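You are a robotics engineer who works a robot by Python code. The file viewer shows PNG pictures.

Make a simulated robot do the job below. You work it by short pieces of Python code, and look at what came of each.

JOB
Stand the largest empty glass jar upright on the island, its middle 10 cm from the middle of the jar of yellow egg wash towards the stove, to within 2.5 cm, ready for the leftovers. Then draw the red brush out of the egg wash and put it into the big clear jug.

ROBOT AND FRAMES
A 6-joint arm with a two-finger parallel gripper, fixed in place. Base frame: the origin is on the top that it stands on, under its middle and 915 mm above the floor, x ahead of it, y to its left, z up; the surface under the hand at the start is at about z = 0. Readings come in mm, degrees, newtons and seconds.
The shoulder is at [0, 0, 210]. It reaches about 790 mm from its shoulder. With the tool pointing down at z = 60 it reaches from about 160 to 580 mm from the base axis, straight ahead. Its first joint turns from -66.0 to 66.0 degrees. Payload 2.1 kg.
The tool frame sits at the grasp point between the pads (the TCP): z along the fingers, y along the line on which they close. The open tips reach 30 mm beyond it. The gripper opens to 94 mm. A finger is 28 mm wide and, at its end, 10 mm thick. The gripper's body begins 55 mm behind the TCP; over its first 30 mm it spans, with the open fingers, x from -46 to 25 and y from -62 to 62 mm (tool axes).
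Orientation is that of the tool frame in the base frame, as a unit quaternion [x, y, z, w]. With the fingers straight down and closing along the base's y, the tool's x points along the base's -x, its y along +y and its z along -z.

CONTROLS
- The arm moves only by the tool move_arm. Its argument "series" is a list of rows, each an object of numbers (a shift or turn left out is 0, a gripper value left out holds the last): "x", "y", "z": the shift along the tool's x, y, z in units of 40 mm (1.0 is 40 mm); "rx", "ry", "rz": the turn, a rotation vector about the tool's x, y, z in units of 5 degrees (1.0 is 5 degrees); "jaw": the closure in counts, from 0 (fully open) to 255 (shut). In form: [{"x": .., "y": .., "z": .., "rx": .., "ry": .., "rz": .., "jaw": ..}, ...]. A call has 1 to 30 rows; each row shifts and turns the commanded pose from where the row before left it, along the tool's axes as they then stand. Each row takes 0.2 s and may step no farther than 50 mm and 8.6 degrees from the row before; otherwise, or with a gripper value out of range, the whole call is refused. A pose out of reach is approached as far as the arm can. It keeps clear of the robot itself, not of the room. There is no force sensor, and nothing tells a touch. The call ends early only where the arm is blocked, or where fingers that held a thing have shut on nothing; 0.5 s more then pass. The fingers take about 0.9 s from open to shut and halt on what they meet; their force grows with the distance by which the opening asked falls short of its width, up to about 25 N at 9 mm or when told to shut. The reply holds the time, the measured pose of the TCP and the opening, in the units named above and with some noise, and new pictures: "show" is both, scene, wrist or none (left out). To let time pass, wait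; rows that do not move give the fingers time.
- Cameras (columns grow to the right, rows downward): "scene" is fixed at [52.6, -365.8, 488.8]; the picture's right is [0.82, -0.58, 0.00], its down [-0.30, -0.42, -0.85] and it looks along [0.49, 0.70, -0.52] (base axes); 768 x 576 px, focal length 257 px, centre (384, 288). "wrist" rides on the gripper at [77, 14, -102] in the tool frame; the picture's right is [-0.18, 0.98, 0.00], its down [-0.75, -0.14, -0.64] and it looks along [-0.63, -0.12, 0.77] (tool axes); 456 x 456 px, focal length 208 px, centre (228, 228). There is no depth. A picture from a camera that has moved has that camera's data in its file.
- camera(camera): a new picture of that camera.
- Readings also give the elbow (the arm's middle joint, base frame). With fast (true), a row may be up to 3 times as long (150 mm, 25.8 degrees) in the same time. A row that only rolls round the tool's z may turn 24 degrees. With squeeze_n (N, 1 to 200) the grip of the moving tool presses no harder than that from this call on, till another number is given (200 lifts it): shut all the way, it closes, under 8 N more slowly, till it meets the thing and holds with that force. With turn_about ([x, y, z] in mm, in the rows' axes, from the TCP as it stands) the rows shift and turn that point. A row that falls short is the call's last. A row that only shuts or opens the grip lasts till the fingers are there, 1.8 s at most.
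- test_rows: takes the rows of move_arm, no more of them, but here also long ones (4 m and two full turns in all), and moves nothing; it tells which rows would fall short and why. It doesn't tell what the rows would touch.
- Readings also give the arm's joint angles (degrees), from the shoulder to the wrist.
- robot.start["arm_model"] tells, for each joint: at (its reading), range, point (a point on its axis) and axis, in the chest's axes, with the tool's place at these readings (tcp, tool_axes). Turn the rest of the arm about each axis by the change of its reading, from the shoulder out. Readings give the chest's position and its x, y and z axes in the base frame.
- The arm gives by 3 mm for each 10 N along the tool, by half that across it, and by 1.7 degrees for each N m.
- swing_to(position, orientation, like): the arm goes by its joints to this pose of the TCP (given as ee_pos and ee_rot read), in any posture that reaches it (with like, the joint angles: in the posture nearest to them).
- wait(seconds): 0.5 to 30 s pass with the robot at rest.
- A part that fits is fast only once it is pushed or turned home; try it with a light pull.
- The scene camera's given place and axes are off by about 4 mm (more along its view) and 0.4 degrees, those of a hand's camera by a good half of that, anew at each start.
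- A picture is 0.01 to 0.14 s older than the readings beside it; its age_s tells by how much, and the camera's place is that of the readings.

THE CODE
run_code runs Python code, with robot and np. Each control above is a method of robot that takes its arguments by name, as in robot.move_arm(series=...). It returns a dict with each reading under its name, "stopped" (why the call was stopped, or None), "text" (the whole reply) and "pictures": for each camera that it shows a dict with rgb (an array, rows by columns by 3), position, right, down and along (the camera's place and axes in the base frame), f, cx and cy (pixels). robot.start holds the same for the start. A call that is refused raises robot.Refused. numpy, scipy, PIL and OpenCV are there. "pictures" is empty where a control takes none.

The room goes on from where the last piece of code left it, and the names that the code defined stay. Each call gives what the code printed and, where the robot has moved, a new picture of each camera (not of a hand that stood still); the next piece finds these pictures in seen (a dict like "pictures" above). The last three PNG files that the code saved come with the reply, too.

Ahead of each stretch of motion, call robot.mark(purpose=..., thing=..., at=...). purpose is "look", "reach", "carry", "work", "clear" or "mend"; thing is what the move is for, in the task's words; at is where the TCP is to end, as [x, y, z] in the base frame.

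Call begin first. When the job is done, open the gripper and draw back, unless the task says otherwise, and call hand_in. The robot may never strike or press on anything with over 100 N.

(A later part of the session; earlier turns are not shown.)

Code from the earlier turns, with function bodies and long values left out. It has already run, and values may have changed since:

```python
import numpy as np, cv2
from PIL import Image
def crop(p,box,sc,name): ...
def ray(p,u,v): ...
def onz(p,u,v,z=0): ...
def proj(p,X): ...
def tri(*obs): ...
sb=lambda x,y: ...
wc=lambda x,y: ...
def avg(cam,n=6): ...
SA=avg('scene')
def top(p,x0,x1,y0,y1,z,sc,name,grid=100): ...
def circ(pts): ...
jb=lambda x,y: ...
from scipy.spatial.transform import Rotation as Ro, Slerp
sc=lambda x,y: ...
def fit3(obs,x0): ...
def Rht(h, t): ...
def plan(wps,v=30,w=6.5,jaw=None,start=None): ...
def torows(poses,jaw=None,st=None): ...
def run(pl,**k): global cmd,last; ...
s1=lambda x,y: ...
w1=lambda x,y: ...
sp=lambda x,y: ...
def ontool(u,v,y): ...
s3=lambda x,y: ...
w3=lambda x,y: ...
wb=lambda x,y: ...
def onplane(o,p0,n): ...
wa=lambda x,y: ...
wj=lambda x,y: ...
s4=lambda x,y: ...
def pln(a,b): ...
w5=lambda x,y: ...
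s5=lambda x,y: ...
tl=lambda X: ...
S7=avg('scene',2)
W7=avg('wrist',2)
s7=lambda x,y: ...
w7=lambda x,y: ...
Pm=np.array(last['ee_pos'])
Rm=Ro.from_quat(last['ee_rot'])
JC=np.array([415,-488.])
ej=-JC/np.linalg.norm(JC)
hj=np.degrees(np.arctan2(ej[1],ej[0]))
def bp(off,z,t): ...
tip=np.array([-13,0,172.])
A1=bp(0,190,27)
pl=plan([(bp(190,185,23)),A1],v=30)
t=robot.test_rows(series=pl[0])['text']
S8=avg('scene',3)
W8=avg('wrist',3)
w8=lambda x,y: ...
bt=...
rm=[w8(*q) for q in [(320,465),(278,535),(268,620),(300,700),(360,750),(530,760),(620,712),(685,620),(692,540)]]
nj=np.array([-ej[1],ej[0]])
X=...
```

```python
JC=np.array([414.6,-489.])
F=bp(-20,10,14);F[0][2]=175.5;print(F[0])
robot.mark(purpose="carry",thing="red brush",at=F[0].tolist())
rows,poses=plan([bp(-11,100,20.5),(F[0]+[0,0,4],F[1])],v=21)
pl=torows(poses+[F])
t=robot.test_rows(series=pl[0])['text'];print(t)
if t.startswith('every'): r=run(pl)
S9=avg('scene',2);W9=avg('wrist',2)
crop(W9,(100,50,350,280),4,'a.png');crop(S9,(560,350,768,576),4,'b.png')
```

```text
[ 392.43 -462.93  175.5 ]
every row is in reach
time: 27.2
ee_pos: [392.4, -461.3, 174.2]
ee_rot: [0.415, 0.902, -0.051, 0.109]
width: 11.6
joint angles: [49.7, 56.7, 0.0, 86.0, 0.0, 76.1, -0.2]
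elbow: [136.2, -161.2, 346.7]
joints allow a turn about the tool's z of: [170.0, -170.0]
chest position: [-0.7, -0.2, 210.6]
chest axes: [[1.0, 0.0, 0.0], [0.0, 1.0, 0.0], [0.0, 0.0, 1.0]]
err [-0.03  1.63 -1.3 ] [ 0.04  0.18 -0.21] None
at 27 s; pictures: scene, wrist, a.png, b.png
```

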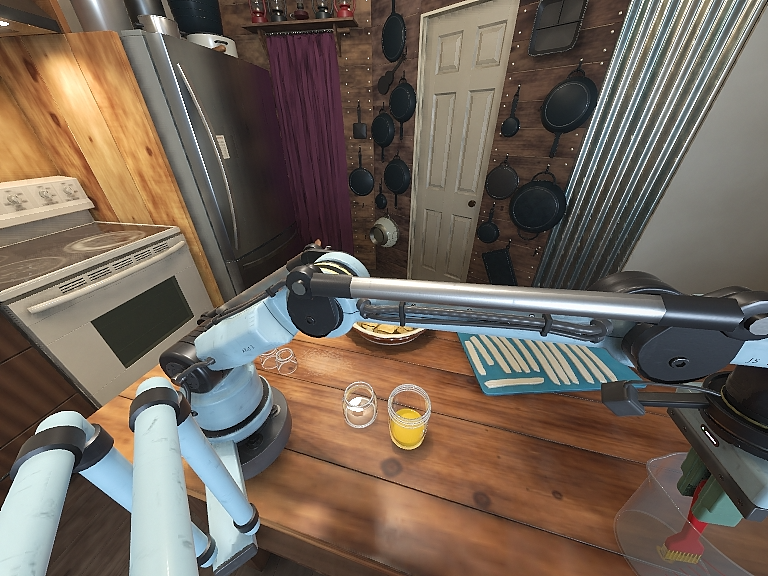

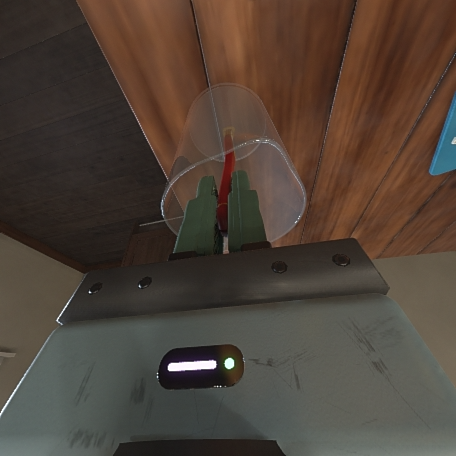

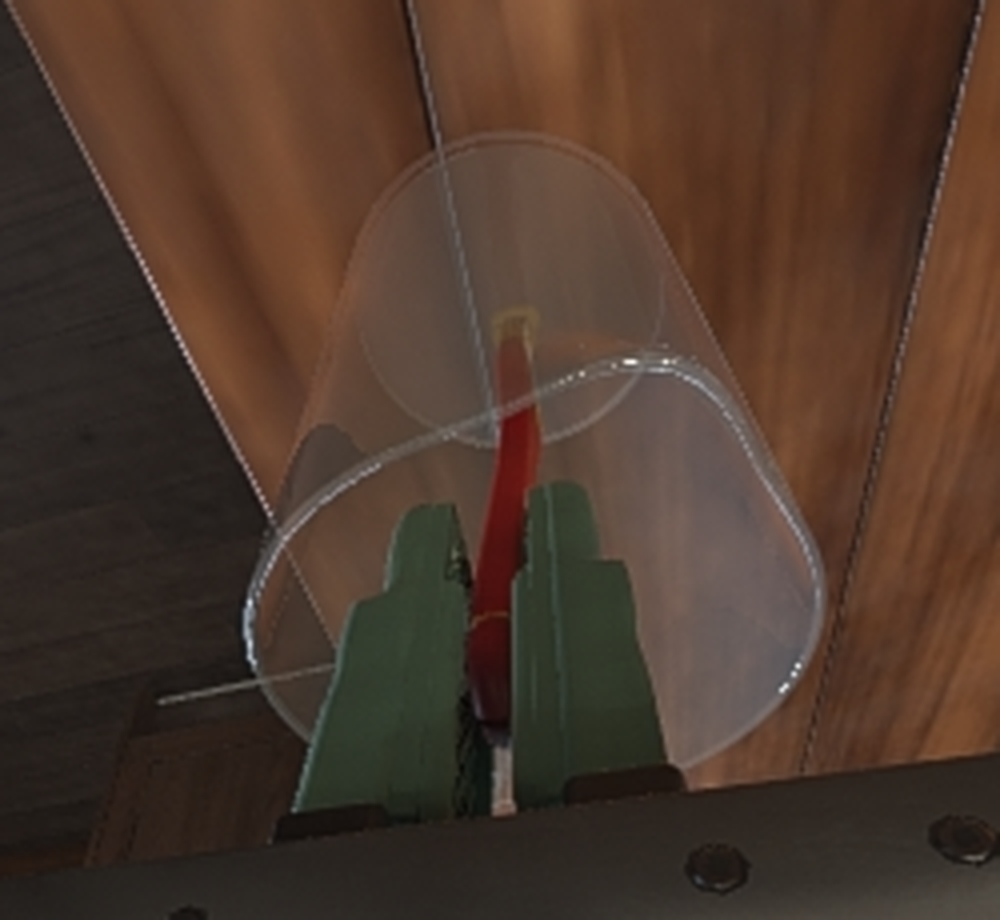

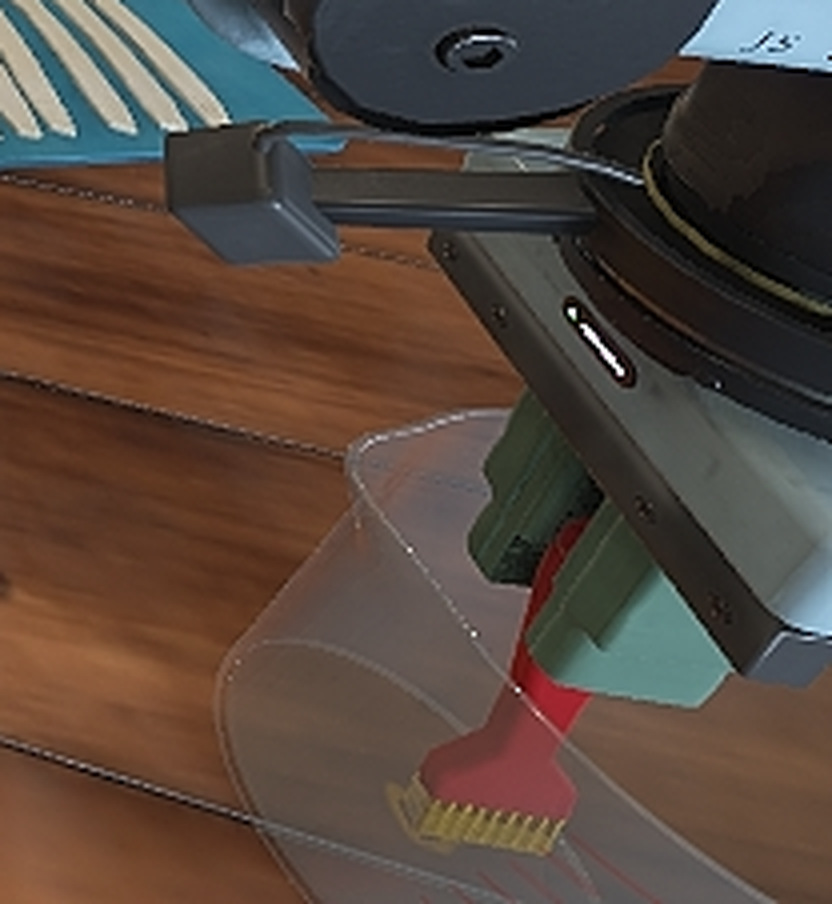

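```python
U=F[0]+np.r_[ej*70,125]
robot.mark(purpose="clear",thing="red brush",at=U.tolist())
r=robot.move_arm(series=[{'jaw':180},{}]);print(r['width'])
rows,poses=plan([(F[0]+np.r_[ej*8,50],Rht(hj,15)),(U,Rht(hj,18))],v=26)
for q in rows[3:]:q['jaw']=0
t=robot.test_rows(series=rows)['text'];print(t)
if t.startswith('every') and r['width']>22: r=run((rows,poses))
S10=avg('scene',3);W10=avg('wrist',3)
crop(W10,(130,20,330,240),4,'a.png');crop(S10,(560,380,768,576),4,'b.png')
Image.fromarray(np.vstack([SA['rgb'][230:,220:],S10['rgb'][230:,220:]]).astype(np.uint8)).resize((1096,1384),Image.LANCZOS).save('c.png')
```

```text
27.5
every row is in reach
time: 30.2
ee_pos: [348.0, -409.6, 298.5]
ee_rot: [0.412, 0.898, -0.065, 0.139]
width: 94.2
joint angles: [49.7, 32.8, 0.0, 74.9, 0.0, 72.4, -0.3]
elbow: [88.7, -103.6, 419.7]
joints allow a turn about the tool's z of: [170.0, -170.0]
chest position: [-0.7, -0.2, 210.6]
chest axes: [[1.0, 0.0, 0.0], [0.0, 1.0, 0.0], [0.0, 0.0, 1.0]]
err [ 0.92  0.   -2.  ] [ 0.02  0.34 -0.33] None
at 30 s; pictures: scene, wrist, a.png, b.png, c.png
```

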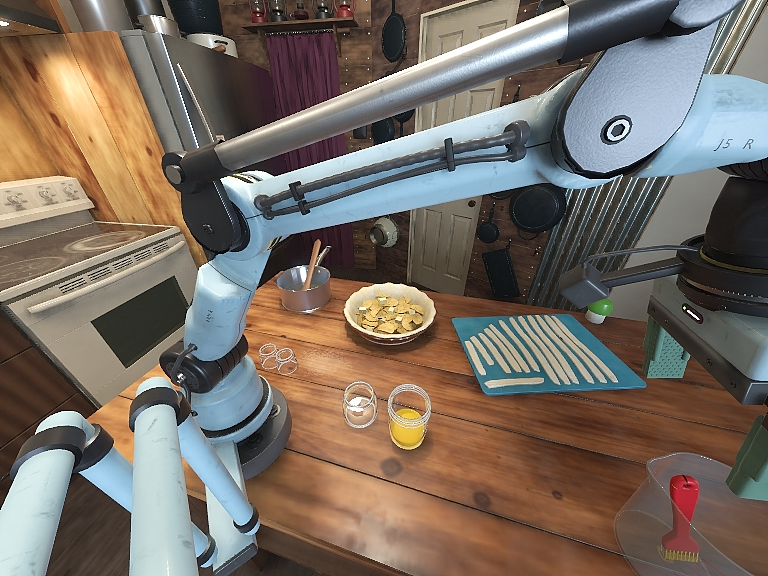

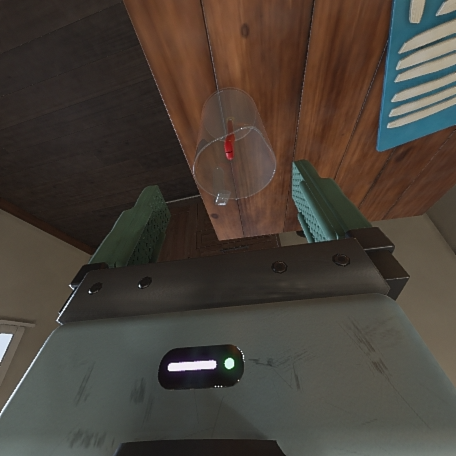

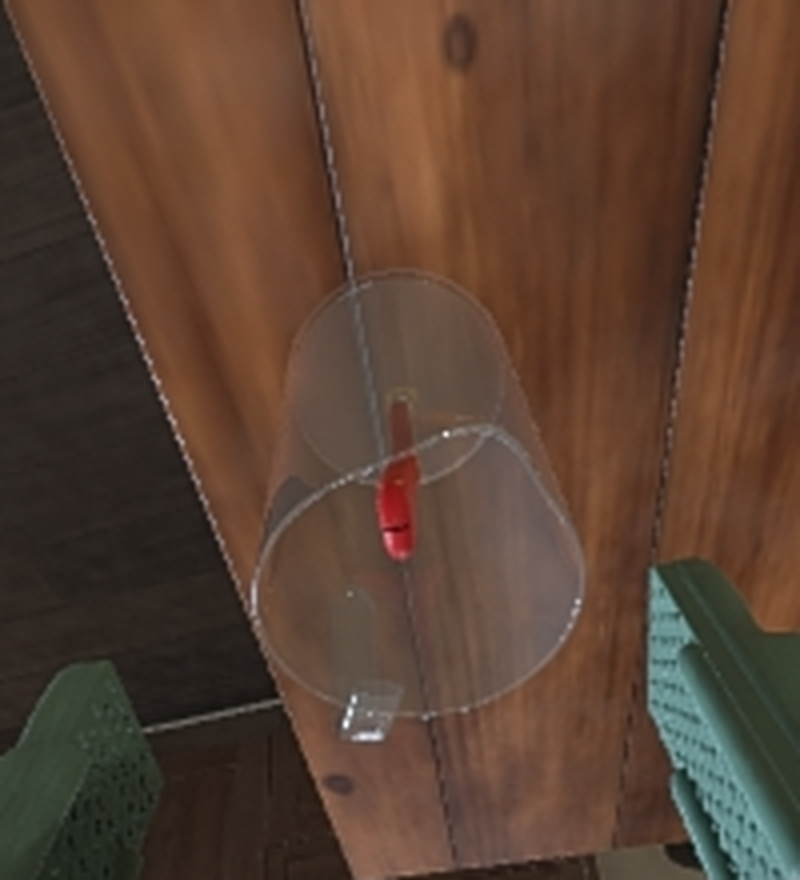

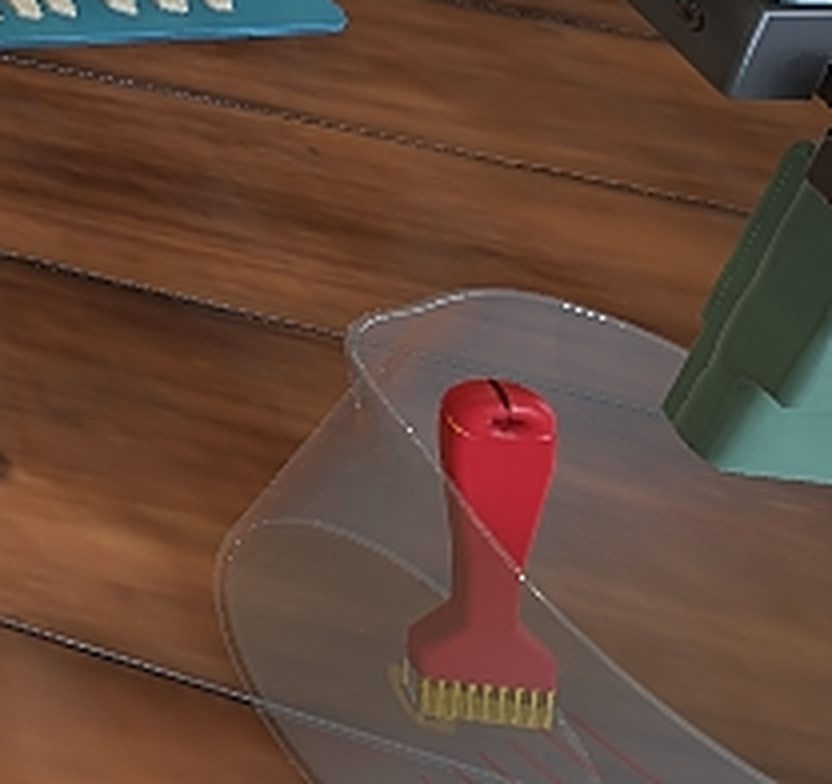

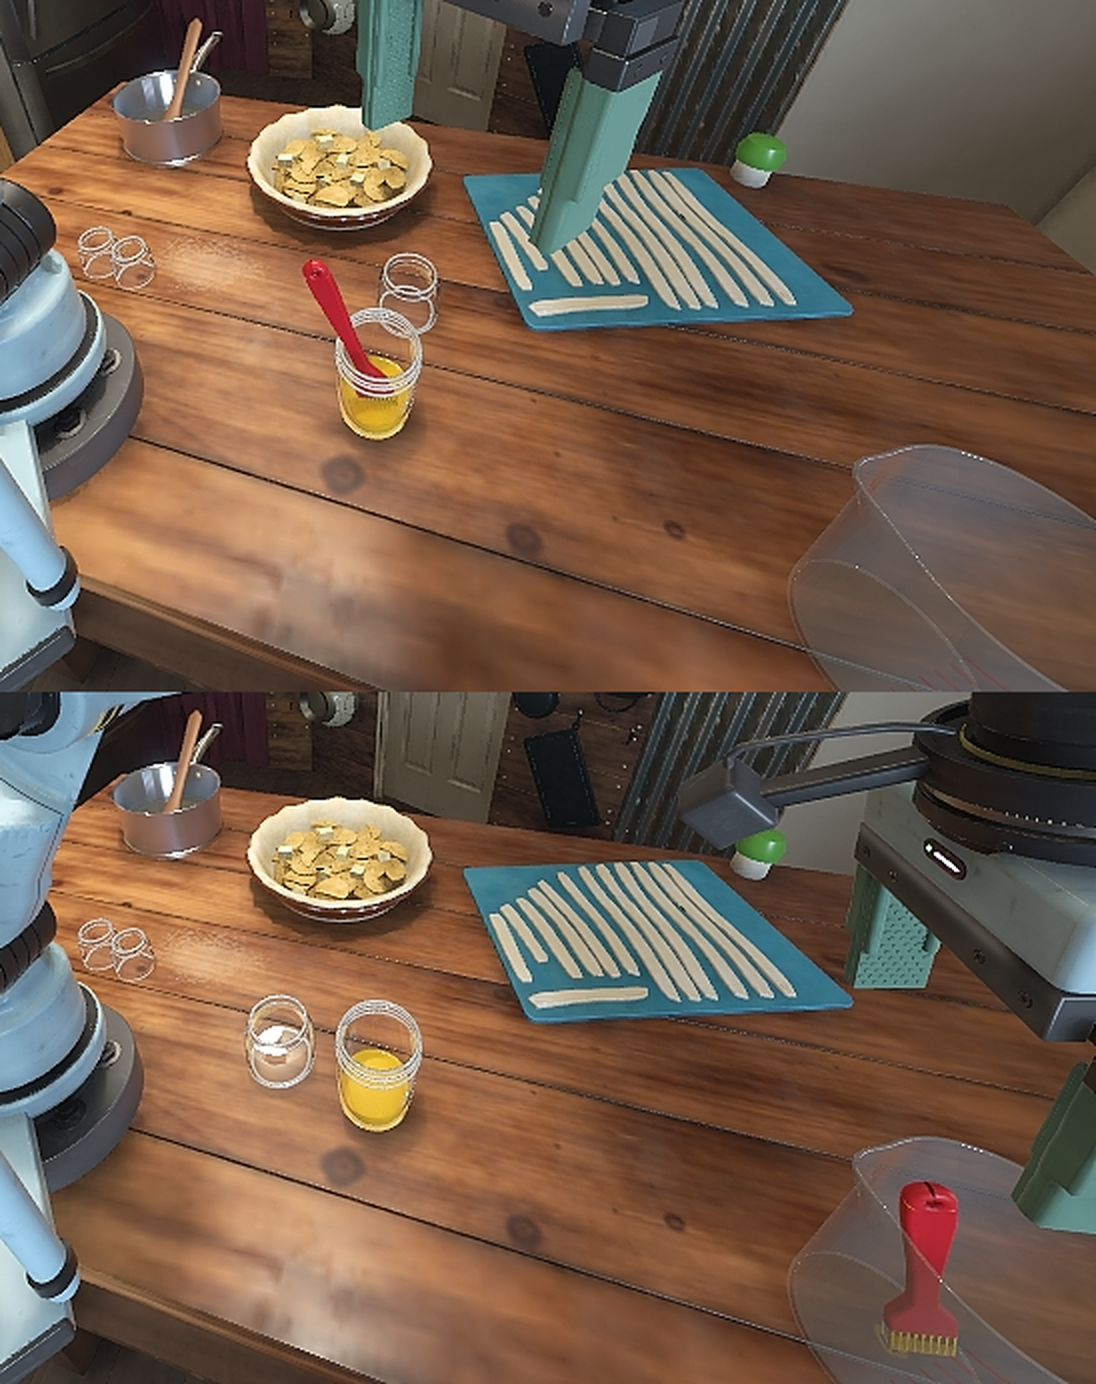

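Request:
hand_in()

```text
Handed in.
```

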